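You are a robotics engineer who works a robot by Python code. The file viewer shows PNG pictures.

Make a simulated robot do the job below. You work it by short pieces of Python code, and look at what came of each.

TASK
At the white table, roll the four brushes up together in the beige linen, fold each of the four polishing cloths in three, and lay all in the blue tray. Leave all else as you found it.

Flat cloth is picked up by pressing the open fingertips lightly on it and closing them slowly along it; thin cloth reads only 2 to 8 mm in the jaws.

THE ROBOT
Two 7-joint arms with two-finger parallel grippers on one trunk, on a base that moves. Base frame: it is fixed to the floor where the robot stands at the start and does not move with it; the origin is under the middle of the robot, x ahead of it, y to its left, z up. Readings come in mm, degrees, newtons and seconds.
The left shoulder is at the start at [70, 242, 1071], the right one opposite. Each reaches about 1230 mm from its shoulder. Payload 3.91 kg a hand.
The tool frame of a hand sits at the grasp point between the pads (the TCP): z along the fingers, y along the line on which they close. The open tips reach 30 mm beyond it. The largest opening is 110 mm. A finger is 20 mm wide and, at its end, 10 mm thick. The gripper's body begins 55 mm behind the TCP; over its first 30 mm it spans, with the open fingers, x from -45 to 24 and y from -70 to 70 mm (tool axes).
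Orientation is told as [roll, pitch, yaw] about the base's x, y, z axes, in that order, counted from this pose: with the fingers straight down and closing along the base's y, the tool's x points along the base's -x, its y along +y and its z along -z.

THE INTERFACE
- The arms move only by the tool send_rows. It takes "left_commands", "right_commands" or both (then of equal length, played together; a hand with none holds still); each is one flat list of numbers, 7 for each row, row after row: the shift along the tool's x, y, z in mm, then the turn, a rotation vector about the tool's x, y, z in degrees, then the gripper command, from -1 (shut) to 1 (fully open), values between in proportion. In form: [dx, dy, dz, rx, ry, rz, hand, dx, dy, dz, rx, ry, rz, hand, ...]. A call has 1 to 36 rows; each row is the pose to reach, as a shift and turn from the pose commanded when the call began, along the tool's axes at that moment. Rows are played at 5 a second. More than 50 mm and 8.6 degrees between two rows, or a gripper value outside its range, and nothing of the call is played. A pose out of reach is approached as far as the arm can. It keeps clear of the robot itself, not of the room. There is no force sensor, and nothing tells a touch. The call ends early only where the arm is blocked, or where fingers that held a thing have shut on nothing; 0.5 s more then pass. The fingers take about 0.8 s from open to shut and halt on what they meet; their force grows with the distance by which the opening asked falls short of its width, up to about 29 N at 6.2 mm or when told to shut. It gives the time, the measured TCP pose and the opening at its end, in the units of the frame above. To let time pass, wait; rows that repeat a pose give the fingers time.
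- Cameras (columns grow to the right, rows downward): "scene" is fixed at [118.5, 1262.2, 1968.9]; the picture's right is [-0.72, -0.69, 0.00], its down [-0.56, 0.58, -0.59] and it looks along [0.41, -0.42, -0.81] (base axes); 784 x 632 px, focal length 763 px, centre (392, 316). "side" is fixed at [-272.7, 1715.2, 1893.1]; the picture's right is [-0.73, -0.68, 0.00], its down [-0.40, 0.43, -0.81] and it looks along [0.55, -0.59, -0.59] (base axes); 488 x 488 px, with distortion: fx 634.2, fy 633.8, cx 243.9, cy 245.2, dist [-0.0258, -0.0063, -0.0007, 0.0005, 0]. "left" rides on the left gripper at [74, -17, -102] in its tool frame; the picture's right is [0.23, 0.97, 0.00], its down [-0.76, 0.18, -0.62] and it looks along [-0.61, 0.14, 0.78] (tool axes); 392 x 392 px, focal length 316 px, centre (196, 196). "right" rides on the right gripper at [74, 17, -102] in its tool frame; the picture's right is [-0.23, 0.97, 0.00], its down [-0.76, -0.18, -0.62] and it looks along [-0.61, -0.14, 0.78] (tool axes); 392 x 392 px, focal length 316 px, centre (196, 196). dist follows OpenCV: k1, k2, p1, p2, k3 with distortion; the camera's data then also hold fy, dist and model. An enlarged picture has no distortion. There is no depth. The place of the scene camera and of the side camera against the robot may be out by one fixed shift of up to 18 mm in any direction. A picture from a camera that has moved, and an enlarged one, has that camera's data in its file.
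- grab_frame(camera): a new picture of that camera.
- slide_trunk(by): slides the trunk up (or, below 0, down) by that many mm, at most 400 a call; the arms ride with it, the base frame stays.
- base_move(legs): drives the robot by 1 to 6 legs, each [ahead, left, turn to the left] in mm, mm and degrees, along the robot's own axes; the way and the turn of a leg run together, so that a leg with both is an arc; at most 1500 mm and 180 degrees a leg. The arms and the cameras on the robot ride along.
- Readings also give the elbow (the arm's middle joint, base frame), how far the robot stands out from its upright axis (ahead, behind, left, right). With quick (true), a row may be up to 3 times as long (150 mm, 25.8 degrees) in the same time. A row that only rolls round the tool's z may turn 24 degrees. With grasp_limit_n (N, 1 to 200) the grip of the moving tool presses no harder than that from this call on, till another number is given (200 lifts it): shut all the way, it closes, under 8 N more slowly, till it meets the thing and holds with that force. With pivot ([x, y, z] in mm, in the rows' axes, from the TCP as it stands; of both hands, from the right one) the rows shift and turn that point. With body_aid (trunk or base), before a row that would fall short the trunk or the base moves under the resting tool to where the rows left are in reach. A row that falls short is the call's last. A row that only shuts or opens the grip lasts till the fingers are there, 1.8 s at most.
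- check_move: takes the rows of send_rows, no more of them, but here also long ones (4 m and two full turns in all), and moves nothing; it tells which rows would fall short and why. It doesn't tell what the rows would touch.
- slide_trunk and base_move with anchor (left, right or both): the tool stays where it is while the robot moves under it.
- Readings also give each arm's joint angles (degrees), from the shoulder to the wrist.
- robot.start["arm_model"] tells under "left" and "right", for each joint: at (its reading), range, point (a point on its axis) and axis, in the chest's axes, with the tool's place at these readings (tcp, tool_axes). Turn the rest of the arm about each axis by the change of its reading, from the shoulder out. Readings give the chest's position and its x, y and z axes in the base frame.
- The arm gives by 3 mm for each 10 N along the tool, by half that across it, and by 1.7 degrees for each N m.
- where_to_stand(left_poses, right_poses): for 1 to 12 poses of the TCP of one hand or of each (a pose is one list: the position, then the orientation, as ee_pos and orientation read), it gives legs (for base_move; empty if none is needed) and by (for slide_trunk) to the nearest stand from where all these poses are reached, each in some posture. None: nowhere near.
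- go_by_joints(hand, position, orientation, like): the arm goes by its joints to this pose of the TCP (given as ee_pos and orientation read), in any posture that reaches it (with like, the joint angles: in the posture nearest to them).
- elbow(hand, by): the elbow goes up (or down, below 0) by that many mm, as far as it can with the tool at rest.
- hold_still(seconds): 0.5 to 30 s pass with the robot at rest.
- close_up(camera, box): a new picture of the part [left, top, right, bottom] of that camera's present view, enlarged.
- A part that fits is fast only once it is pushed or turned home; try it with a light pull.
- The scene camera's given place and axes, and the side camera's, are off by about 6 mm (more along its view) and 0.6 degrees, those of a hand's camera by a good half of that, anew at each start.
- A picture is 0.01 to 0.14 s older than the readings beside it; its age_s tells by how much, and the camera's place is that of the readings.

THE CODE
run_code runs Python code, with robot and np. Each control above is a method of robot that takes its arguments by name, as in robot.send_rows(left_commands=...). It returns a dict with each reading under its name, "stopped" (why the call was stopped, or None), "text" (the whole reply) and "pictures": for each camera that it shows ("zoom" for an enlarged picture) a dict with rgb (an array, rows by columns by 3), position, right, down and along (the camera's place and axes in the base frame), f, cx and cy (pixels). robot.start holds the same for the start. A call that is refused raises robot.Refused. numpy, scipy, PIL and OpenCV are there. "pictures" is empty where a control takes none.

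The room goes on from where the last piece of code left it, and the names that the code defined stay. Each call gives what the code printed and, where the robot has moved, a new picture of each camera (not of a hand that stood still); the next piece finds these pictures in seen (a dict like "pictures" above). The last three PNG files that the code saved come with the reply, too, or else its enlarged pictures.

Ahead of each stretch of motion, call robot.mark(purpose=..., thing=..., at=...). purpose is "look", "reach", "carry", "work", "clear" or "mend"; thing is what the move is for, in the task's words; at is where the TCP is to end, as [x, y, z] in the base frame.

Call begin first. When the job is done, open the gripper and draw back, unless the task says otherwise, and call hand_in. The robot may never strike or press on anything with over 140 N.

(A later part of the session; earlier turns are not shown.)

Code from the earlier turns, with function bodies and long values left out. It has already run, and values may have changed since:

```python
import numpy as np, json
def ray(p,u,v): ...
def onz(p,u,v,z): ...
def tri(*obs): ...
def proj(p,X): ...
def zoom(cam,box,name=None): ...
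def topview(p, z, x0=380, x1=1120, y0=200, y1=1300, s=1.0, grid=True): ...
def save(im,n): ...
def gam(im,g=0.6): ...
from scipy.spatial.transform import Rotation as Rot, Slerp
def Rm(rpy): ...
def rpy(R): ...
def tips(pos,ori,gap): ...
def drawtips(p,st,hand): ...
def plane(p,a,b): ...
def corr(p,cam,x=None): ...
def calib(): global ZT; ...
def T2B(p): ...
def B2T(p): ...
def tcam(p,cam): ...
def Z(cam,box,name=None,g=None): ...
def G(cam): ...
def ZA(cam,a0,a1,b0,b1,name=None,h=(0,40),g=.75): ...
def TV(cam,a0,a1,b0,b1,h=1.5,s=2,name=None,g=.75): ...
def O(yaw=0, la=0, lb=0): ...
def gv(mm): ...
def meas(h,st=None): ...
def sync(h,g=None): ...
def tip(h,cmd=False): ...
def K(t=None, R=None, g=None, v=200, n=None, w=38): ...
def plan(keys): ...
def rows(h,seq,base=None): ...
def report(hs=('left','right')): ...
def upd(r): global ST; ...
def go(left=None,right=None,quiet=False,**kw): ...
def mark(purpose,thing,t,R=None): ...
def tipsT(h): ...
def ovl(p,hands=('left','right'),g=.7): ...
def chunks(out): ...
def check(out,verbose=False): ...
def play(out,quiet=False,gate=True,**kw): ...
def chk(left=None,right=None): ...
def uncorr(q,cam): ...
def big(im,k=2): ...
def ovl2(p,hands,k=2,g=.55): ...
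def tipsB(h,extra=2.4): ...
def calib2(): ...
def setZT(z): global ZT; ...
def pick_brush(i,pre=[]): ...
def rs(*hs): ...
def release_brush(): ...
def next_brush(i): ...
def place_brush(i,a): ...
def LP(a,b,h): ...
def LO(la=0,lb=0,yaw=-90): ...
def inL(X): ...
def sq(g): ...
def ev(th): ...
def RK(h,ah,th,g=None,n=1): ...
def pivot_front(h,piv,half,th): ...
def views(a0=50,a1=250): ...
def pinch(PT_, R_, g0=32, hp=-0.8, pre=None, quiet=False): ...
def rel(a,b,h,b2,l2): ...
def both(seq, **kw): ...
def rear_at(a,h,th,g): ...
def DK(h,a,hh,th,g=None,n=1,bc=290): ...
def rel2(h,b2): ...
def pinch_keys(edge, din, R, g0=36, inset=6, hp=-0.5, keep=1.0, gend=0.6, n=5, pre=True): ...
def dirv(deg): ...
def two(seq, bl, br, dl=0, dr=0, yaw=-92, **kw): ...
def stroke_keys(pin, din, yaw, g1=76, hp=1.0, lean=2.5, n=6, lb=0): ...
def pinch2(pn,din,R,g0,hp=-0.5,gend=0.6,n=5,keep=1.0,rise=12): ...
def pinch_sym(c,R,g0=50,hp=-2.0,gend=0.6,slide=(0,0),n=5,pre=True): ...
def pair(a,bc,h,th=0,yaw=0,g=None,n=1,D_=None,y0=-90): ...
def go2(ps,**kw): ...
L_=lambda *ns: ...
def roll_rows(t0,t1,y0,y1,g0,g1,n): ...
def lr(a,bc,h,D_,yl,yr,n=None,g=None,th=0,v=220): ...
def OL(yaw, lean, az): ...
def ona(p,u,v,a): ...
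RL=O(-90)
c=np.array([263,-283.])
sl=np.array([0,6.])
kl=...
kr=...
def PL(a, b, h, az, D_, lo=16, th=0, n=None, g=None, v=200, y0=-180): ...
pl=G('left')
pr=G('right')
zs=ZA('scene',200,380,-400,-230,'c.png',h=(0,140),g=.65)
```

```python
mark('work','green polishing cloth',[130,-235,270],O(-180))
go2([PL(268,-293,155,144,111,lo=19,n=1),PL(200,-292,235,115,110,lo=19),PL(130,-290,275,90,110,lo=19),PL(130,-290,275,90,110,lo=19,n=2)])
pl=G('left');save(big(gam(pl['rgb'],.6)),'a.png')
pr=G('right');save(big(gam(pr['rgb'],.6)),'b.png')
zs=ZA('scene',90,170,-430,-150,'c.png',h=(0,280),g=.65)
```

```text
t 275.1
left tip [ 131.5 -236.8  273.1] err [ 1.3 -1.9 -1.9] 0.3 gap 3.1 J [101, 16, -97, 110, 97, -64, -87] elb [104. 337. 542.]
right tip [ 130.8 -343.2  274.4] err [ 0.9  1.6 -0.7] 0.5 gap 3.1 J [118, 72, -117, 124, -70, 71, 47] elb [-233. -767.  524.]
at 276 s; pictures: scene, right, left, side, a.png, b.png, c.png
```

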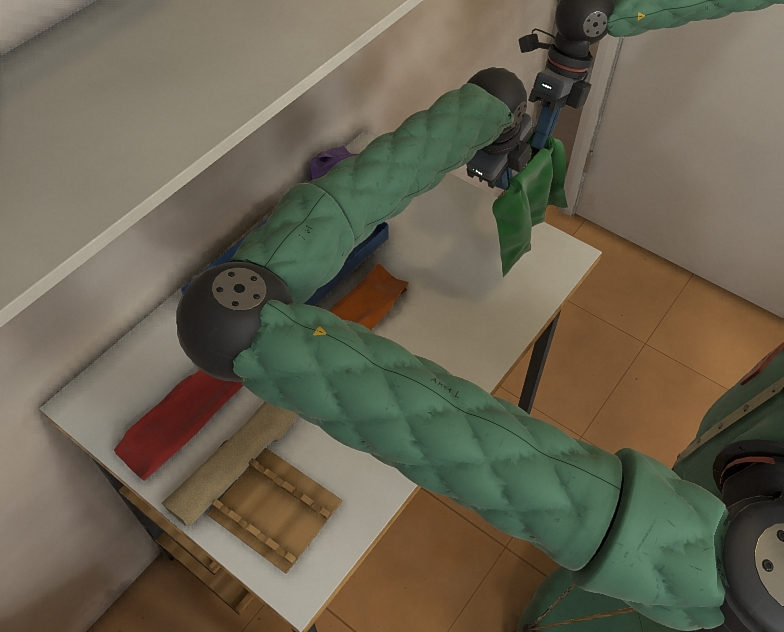

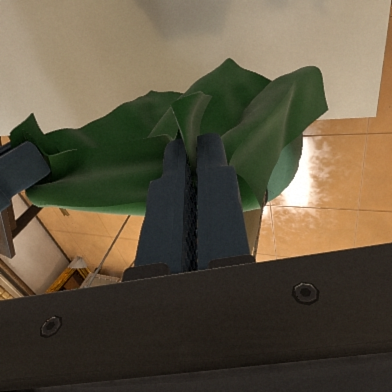

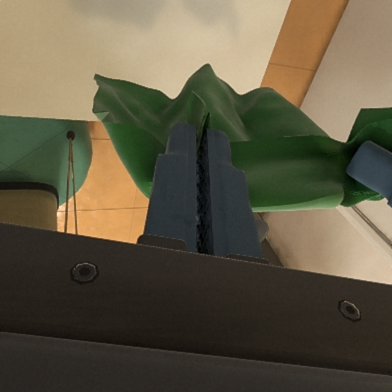

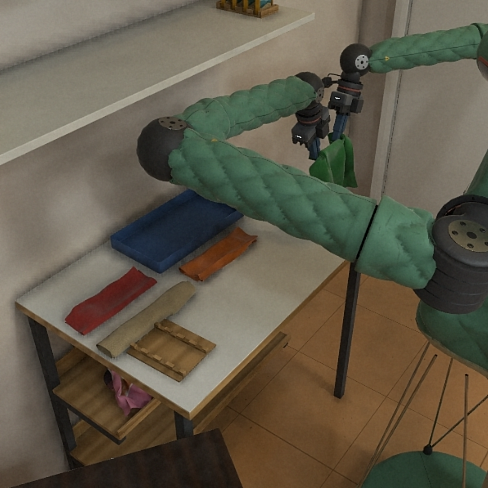

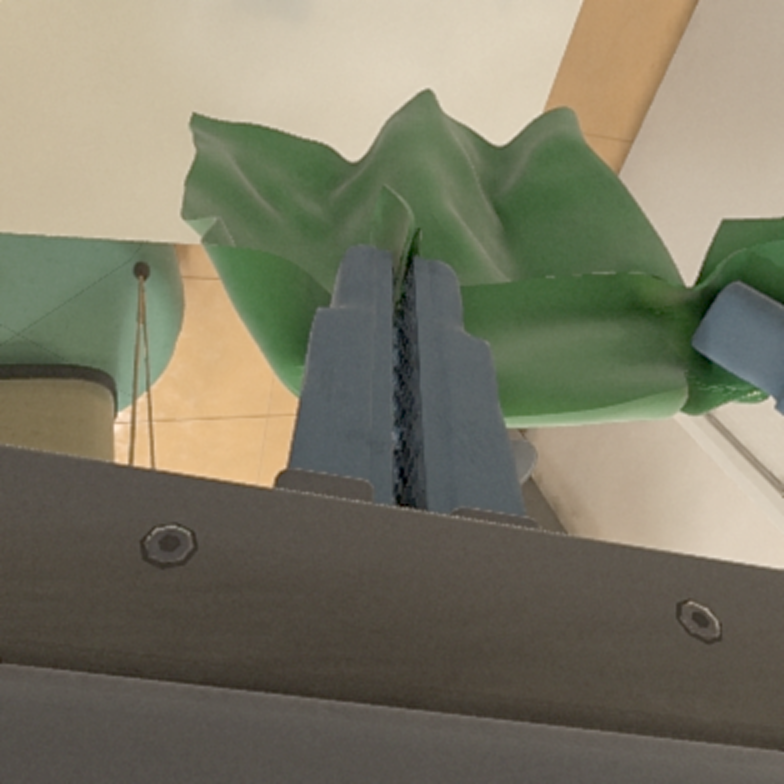

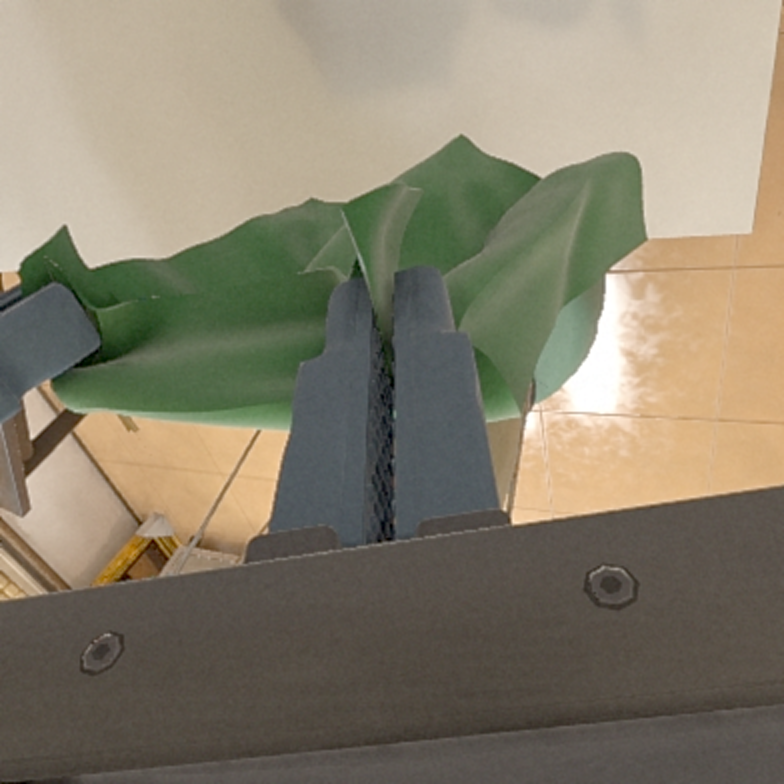

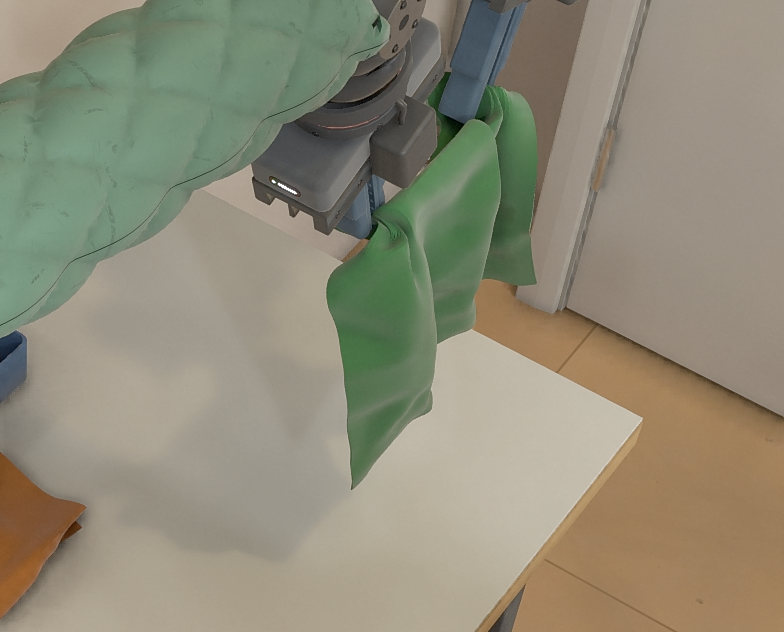

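```python
print('BL',tri((zs,352,490),(pl,192/2,113/2)))
print('BR',tri((zs,535,284),(pr,646/2,240/2)))
print('mid',tri((pl,429/2,89/2),(pr,462/2,135/2)))
print('r',tri((pl,568/2,108/2),(pr,630/2,153/2)))
print('shoulder',tri((zs,329,280),(pl,203/2,241/2)))
```

```text
BL (array([  99.7, -214.6,   73.2]), [3.5, 3.5])
BR (array([  72.9, -392.3,  130.2]), [5.6, 5.6])
mid (array([ 124.7, -315.2,  104.7]), [12.0, 12.0])
r (array([ 123.4, -385.6,  122.3]), [19.7, 19.7])
shoulder (array([ 128.6, -198.9,  253.8]), [3.1, 3.1])
at 276 s; pictures: none, as the robot has not moved
```

```python
pl=G('left');pr=G('right')
save(np.hstack([big(gam(pl['rgb'],.6)),big(gam(pr['rgb'],.6))]),'a.png')
zs=ZA('scene',70,150,-410,-190,'c.png',h=(60,290),g=.6)
zd=ZA('side',70,150,-410,-190,None,h=(60,290),g=.6);save(big(gam(zd['rgb'],.6)),'b.png')
```

```text
at 279 s; pictures: a.png, c.png, b.png
```

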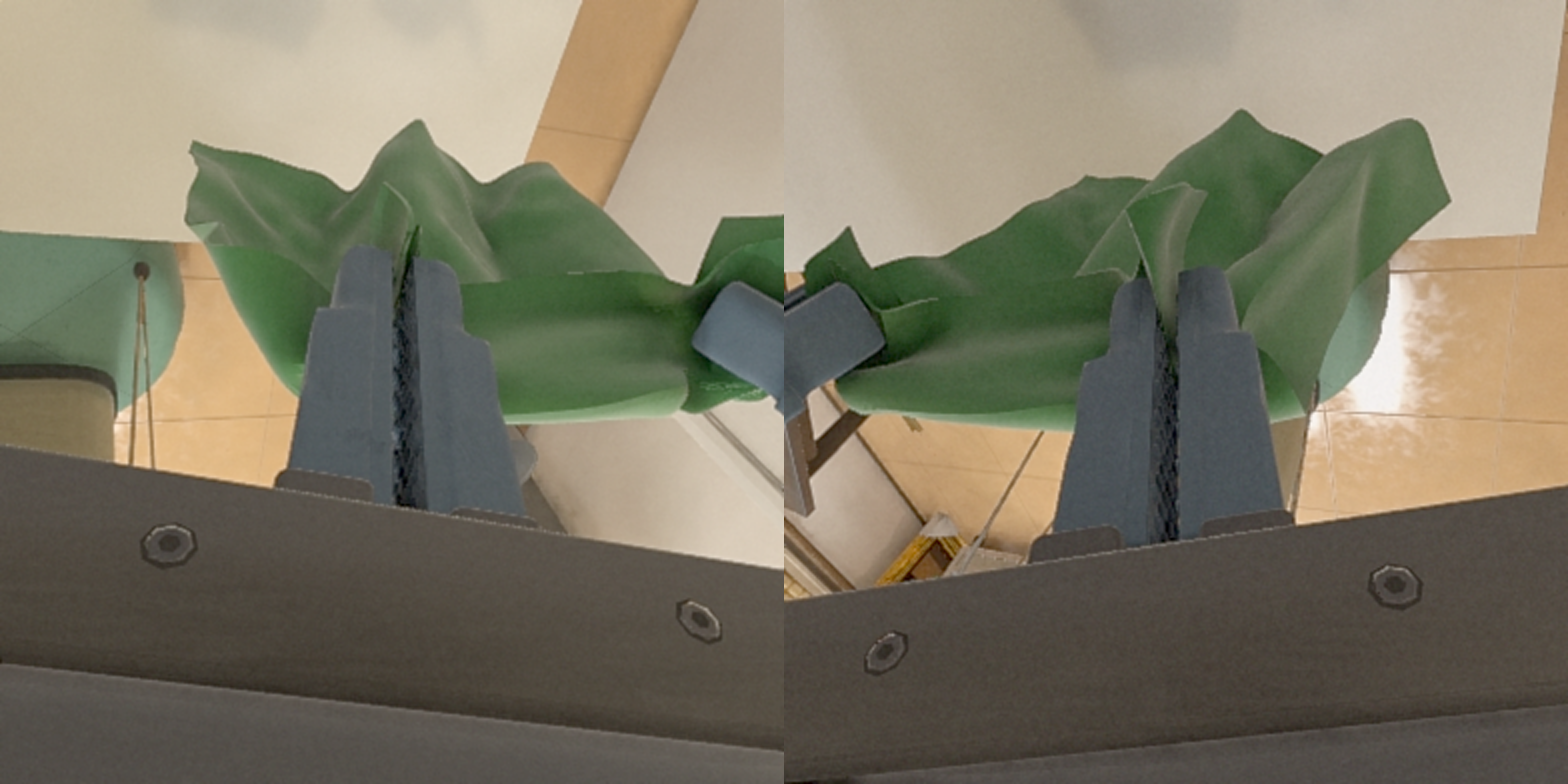

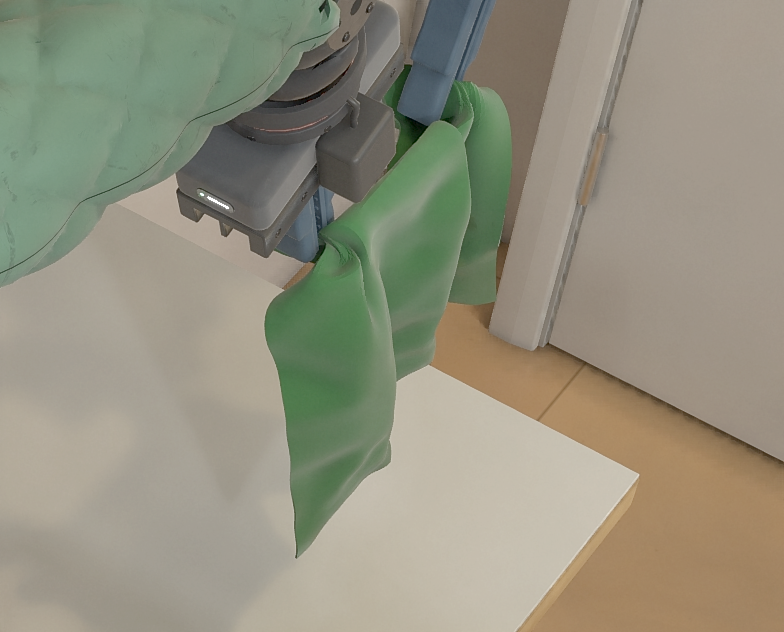

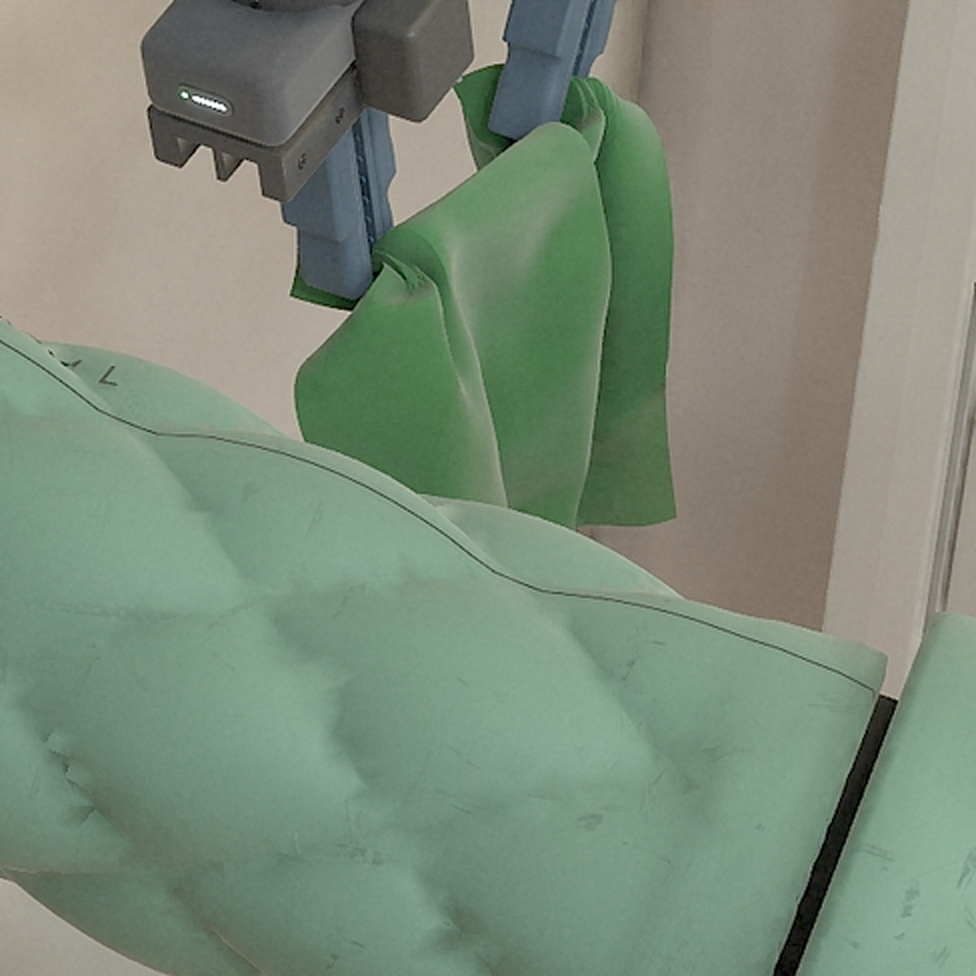

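```python
mark('work','green polishing cloth',[318,-240,3],O(-180))
bc=-295
ps=[PL(a,bc,h,90,109,lo=19,n=n) for a,h,n in [(112,235,2),(112,200,1),(126,178,1),(152,152,1),(182,122,1),(212,93,1),(242,65,1),(272,38,1),(298,17,1),(314,7,1),(318,4,1)]]
go2(ps)
pl=G('left');pr=G('right')
save(np.hstack([big(gam(pl['rgb'],.6)),big(gam(pr['rgb'],.6))]),'a.png')
zs=ZA('scene',40,350,-440,-160,'c.png',h=(0,30),g=.6)
```

```text
t 281.9
left tip [ 318.5 -241.1    4.9] err [ 0.3 -0.5  0.8] 0.4 gap 3.1 J [83, 9, -105, 79, 93, -55, -112] elb [117. 274. 370.]
right tip [ 317.5 -346.7    5.8] err [-0.5  2.5  1.7] 0.6 gap 3.1 J [94, 53, -120, 93, -70, 52, 29] elb [ -61. -671.  450.]
at 282 s; pictures: scene, right, left, side, a.png, c.png
```

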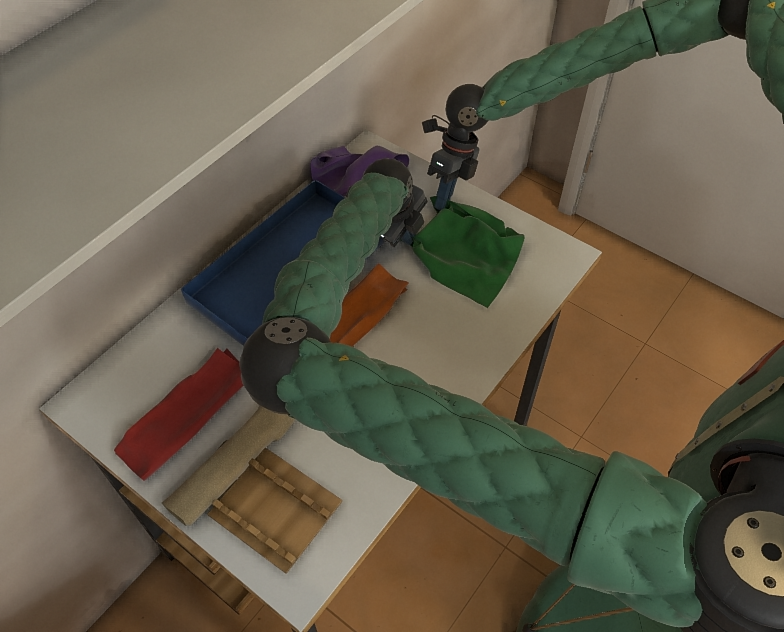

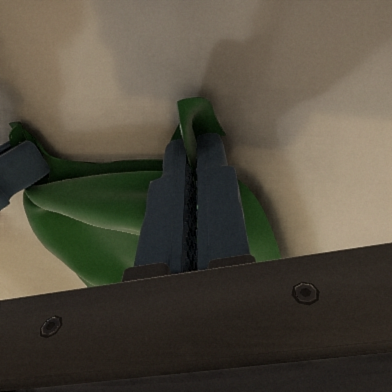

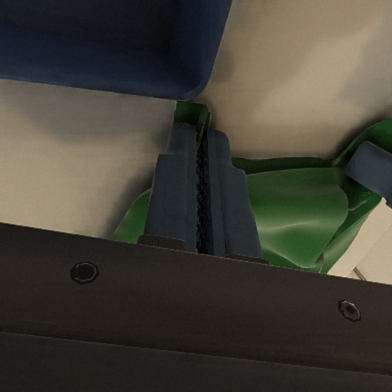

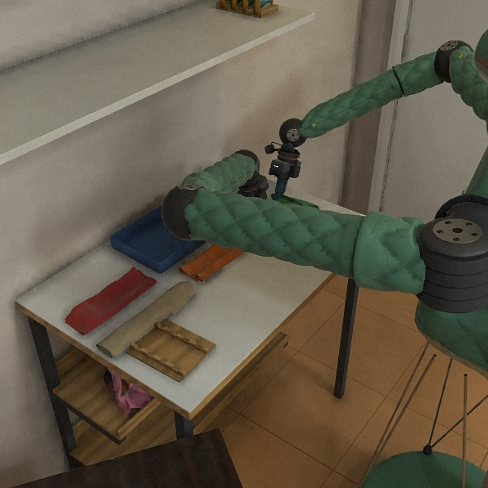

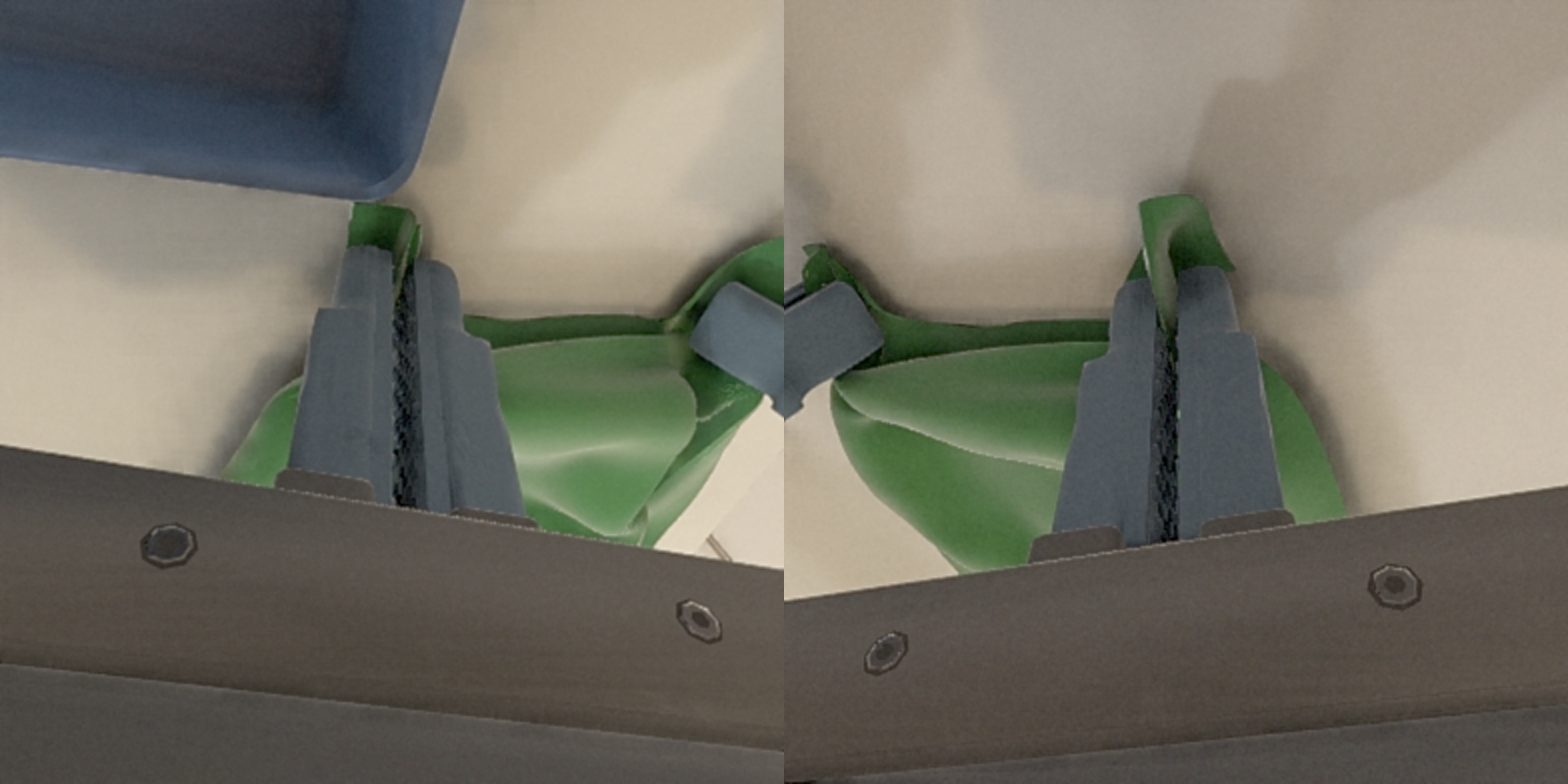

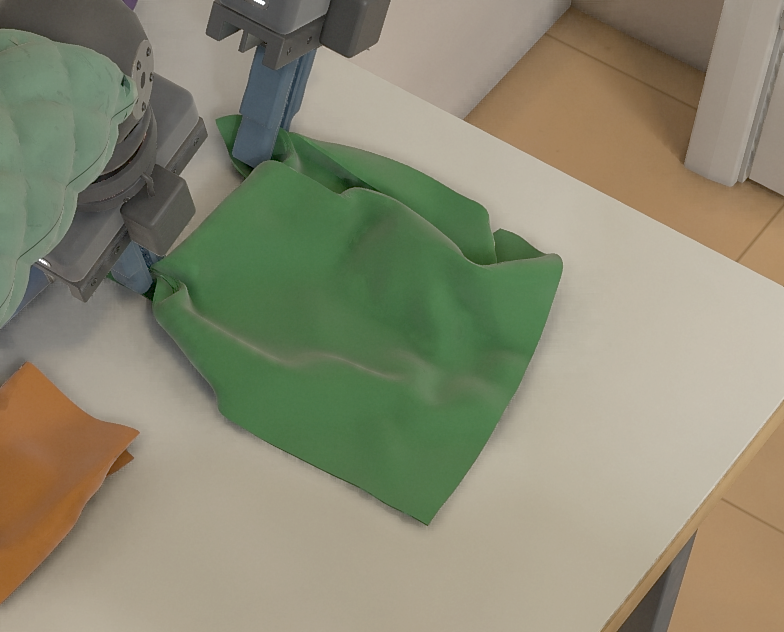

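```python
mark('clear','green polishing cloth',[300,-210,50],O(-180))
ps=[]
for i in range(1,7):
    s=i/6;g=44*s;lo=19-7*s
    ps.append(PL(318-5*s,bc,0.2+(g/2+10)*np.sin(np.radians(lo)),90,109+48*s,lo=lo,g=g,n=1))
ps+=[PL(313,bc,8,90,159,lo=12,g=46,n=1),PL(305,bc,35,90,165,lo=10,g=48,n=1),PL(285,bc,70,90,175,lo=8,g=50,n=1)]
go2(ps)
pl=G('left');pr=G('right')
save(np.hstack([big(gam(pl['rgb'],.6)),big(gam(pr['rgb'],.6))]),'a.png')
zs=ZA('scene',40,350,-440,-160,'c.png',h=(0,30),g=.6)
```

```text
t 285.3
left tip [ 287.1 -205.3   69. ] err [ 1.9  2.2 -1. ] 0.5 gap 50.1 J [91, 10, -107, 86, 93, -65, -104] elb [121. 283. 442.]
right tip [ 285.2 -381.4   70.1] err [0.1 1.1 0.1] 0.1 gap 51.0 J [102, 56, -122, 101, -82, 62, 40] elb [ -90. -693.  490.]
at 285 s; pictures: scene, right, left, side, a.png, c.png
```

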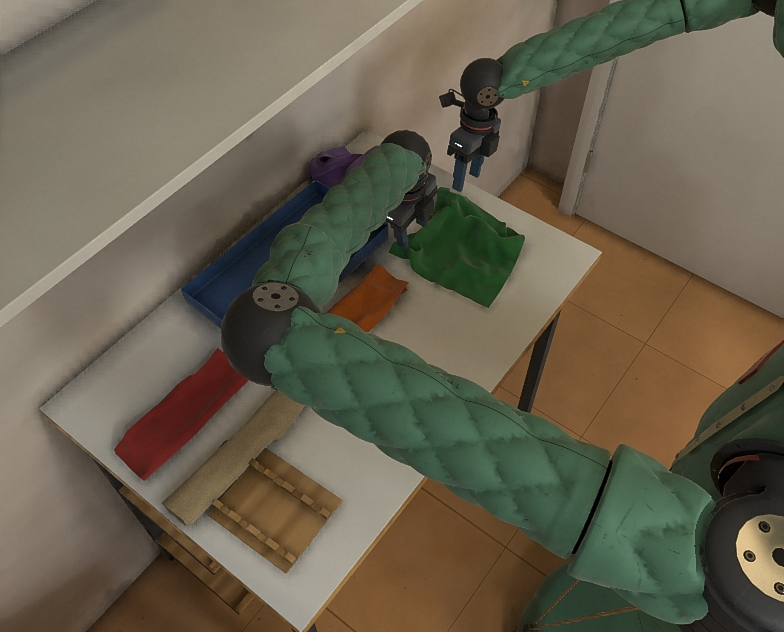

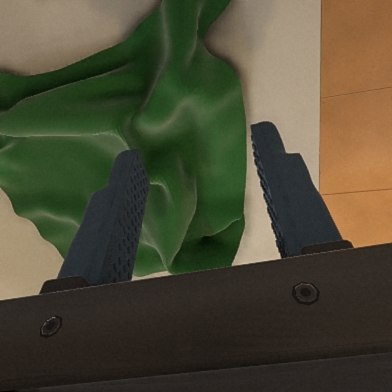

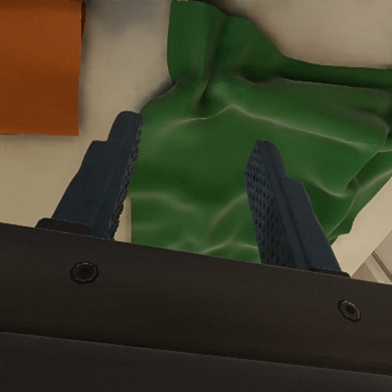

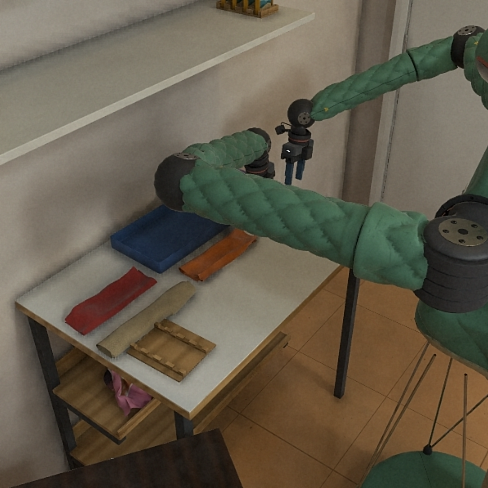

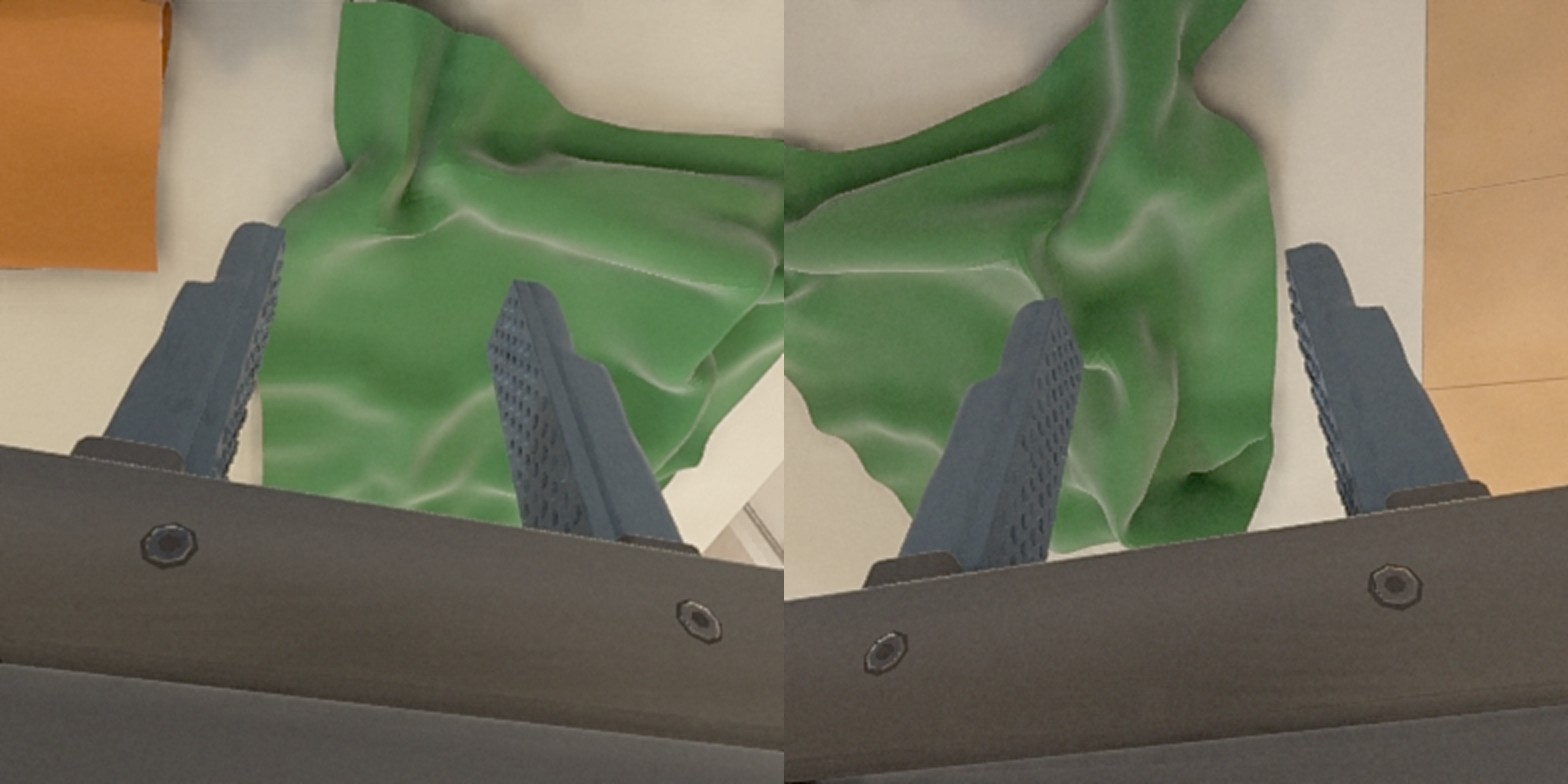

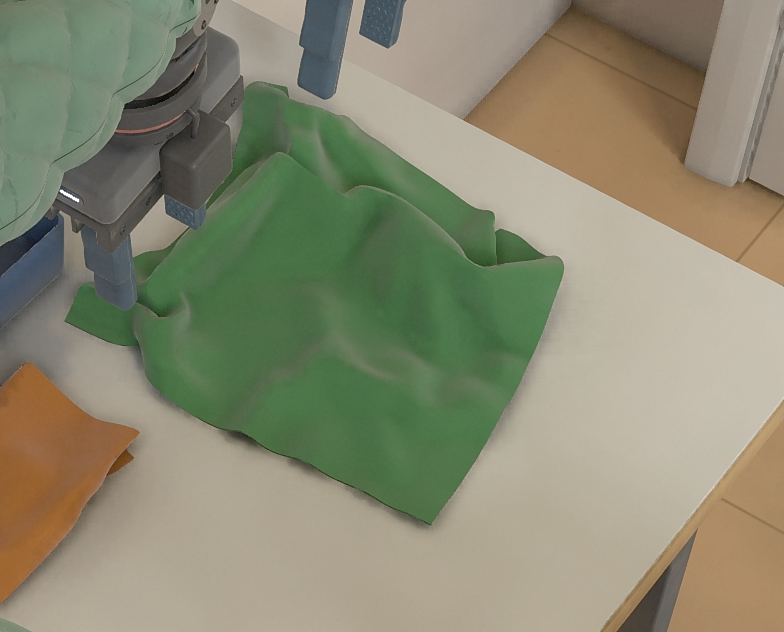

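```python
TV('scene',60,380,-450,-150,h=3,s=2.6,name='a.png',g=.6)
save(np.hstack([gam(topview(pl,3,60,380,-450,-150,2.4),.6),gam(topview(pr,3,60,380,-450,-150,2.4),.6)]),'b.png')
zs=ZA('scene',90,260,-430,-310,'c.png',h=(0,40),g=.55)
```

```text
at 285 s; pictures: a.png, b.png, c.png
```

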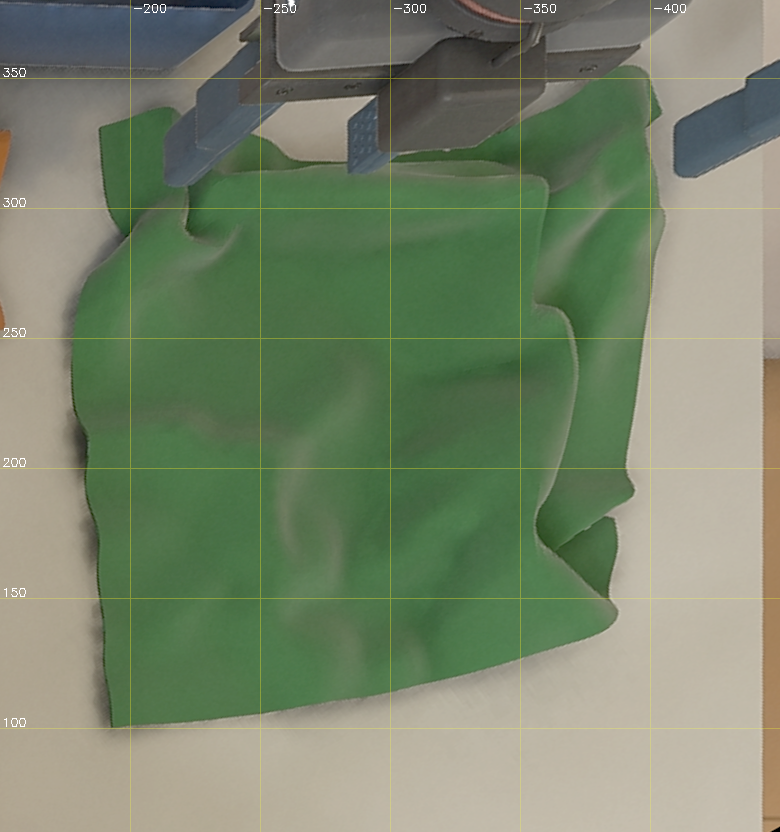

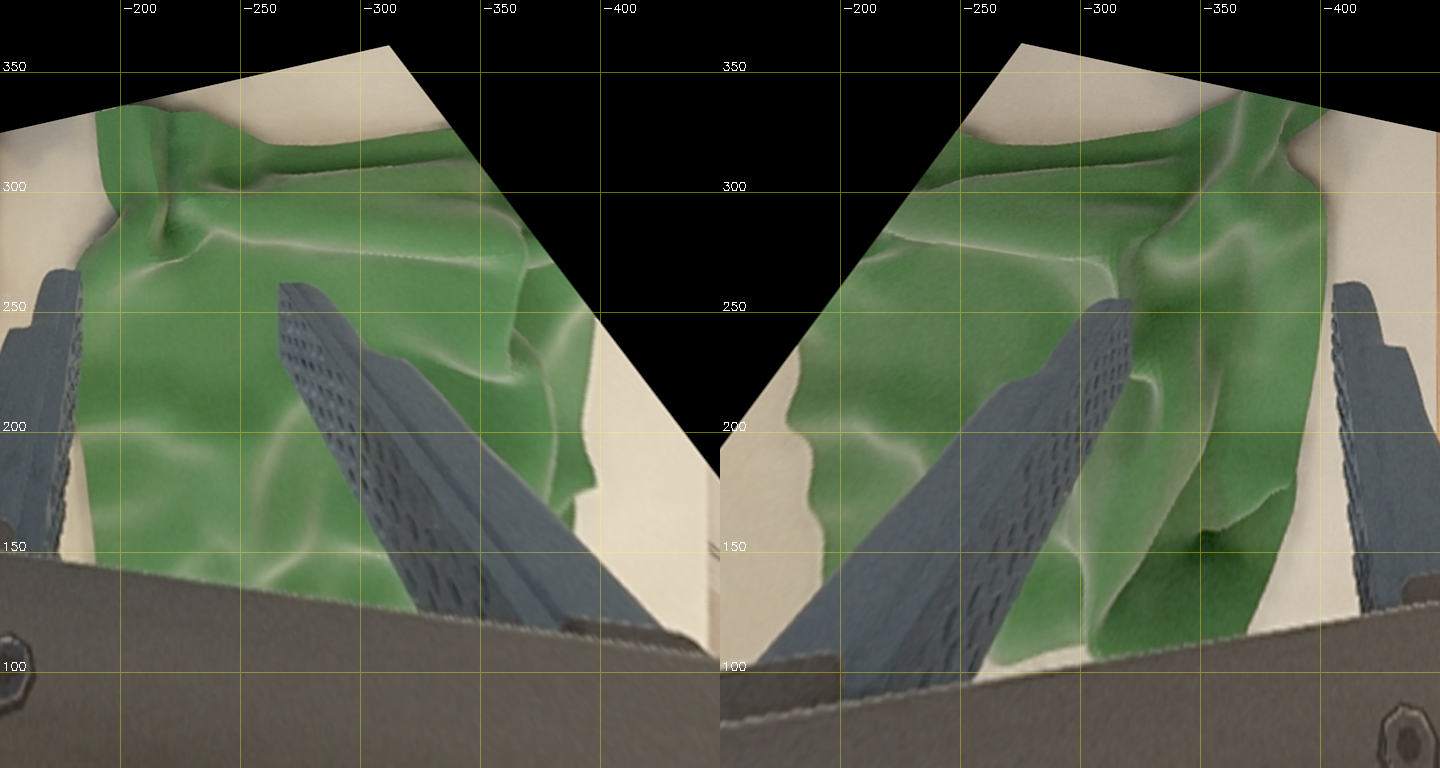

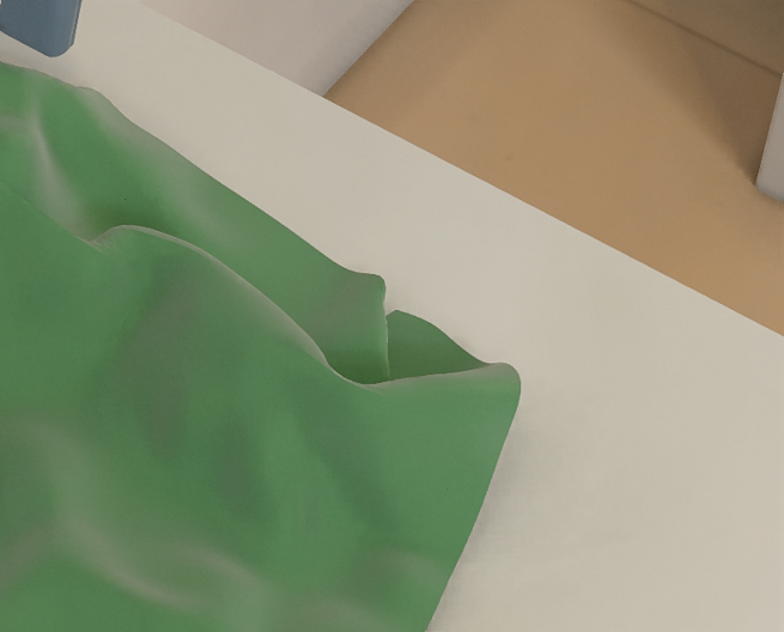

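```python
rs()
mark('reach','green polishing cloth',[181,-220,0],O(-90))
go(left=[K([215,-207,68],O(-120,0,6),g=54),K([182,-214,42],O(-90,0,3))],right=[K([215,-380,72],O(-120,0,-6),g=54),K([180,-372,46],O(-90,0,-3))])
pl=G('left');pr=G('right')
save(np.hstack([big(gam(pl['rgb'],.6)),big(gam(pr['rgb'],.6))]),'a.png')
save(np.hstack([gam(topview(pl,3,60,320,-450,-150,2.4),.6),gam(topview(pr,3,60,320,-450,-150,2.4),.6)]),'b.png')
```

```text
t 288.8
left tip [ 181.2 -214.2   42.1] err [-0.7 -0.3  0.1] 0.3 gap 53.2 J [93, 8, -112, 97, 90, -65, -1] elb [123. 262. 456.]
right tip [ 179.8 -372.3   46.5] err [-0.  -0.4  0.4] 0.4 gap 53.8 J [102, 62, -124, 115, -94, 63, -38] elb [-132. -723.  480.]
at 289 s; pictures: scene, right, left, side, a.png, b.png
```

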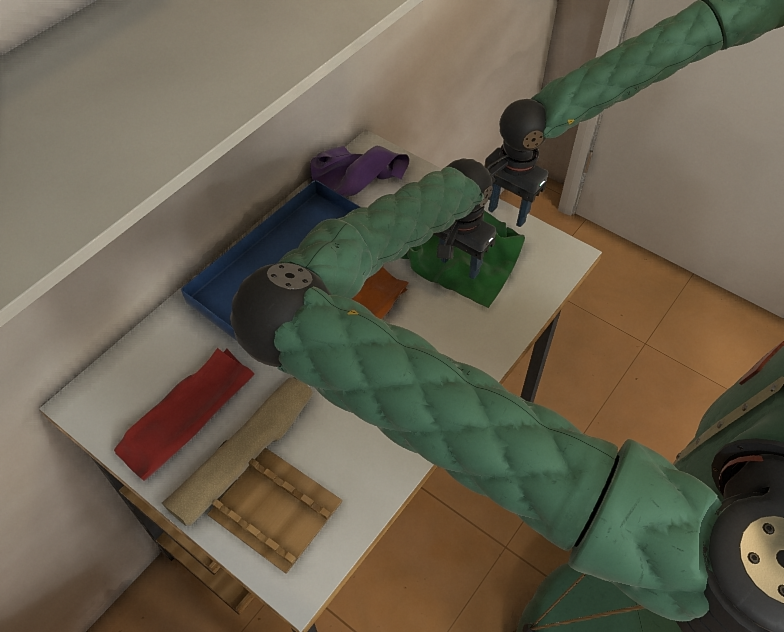

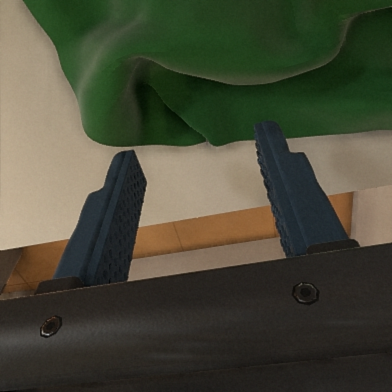

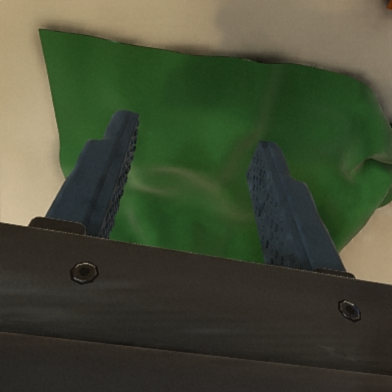

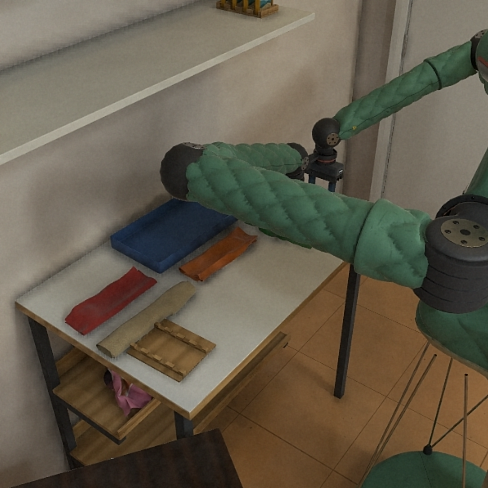

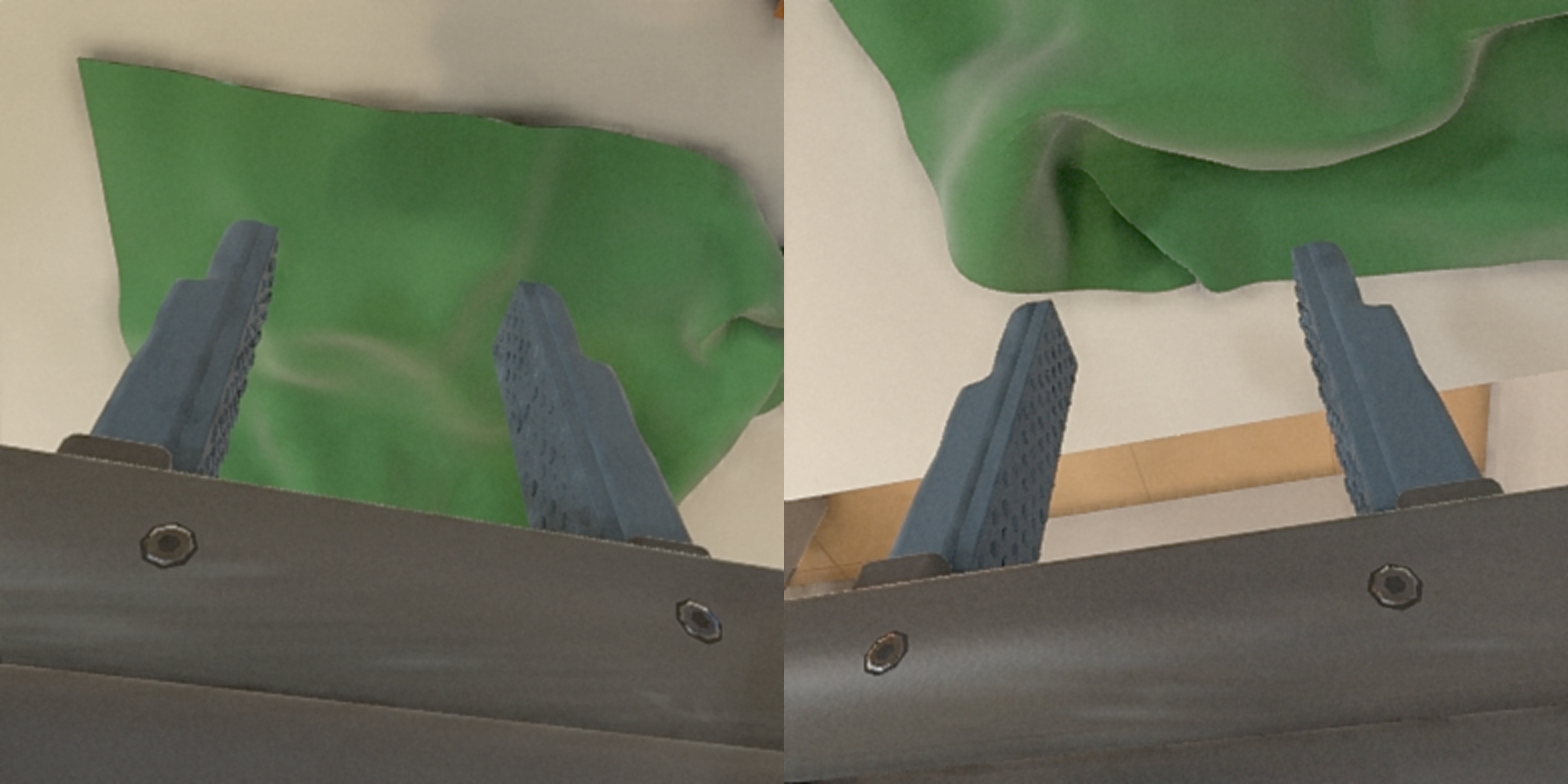

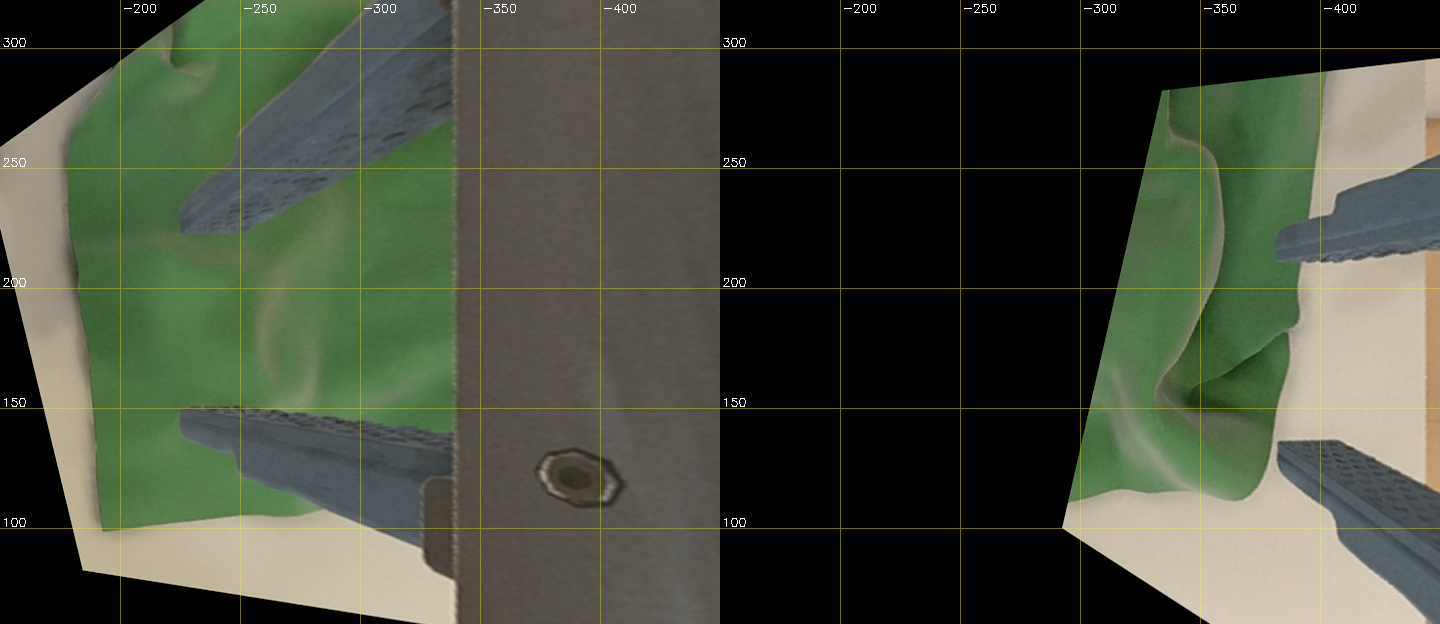

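```python
print(tri((zs,517,372),(pr,(975-784)/2,285/2)),tri((zs,380,277),(pr,(1212-784)/2,291/2)))
kl=pinch_sym((181,-218),O(-90,0,2),g0=54,hp=-2.0,slide=(0,6),n=5)
kr=pinch_sym((180,-372),O(-90,0,-2),g0=54,hp=-2.0,slide=(0,-5),n=5)
kr[0]=K([180,-378,16],O(-90,0,-2),g=54,v=130);kr[1]=K([180,-373,5],n=1)
go(left=kl,right=kr)
pl=G('left');pr=G('right')
save(np.hstack([big(gam(pl['rgb'],.6)),big(gam(pr['rgb'],.6))]),'a.png')
```

```text
(array([ 129.8, -359.9,   35. ]), [0.3, 0.3]) (array([ 186.5, -384.9,   13.8]), [0.2, 0.2])
t 291.5
left tip [ 180.5 -212.6    1.1] err [-0.4 -0.7  1.7] 0.4 gap 2.8 J [90, 6, -114, 95, 88, -64, -2] elb [123. 251. 435.]
right tip [ 179.8 -377.     1.6] err [-0.1  0.   2.2] 0.3 gap 3.6 J [94, 61, -121, 113, -98, 63, -37] elb [-125. -719.  450.]
at 292 s; pictures: scene, right, left, side, a.png
```

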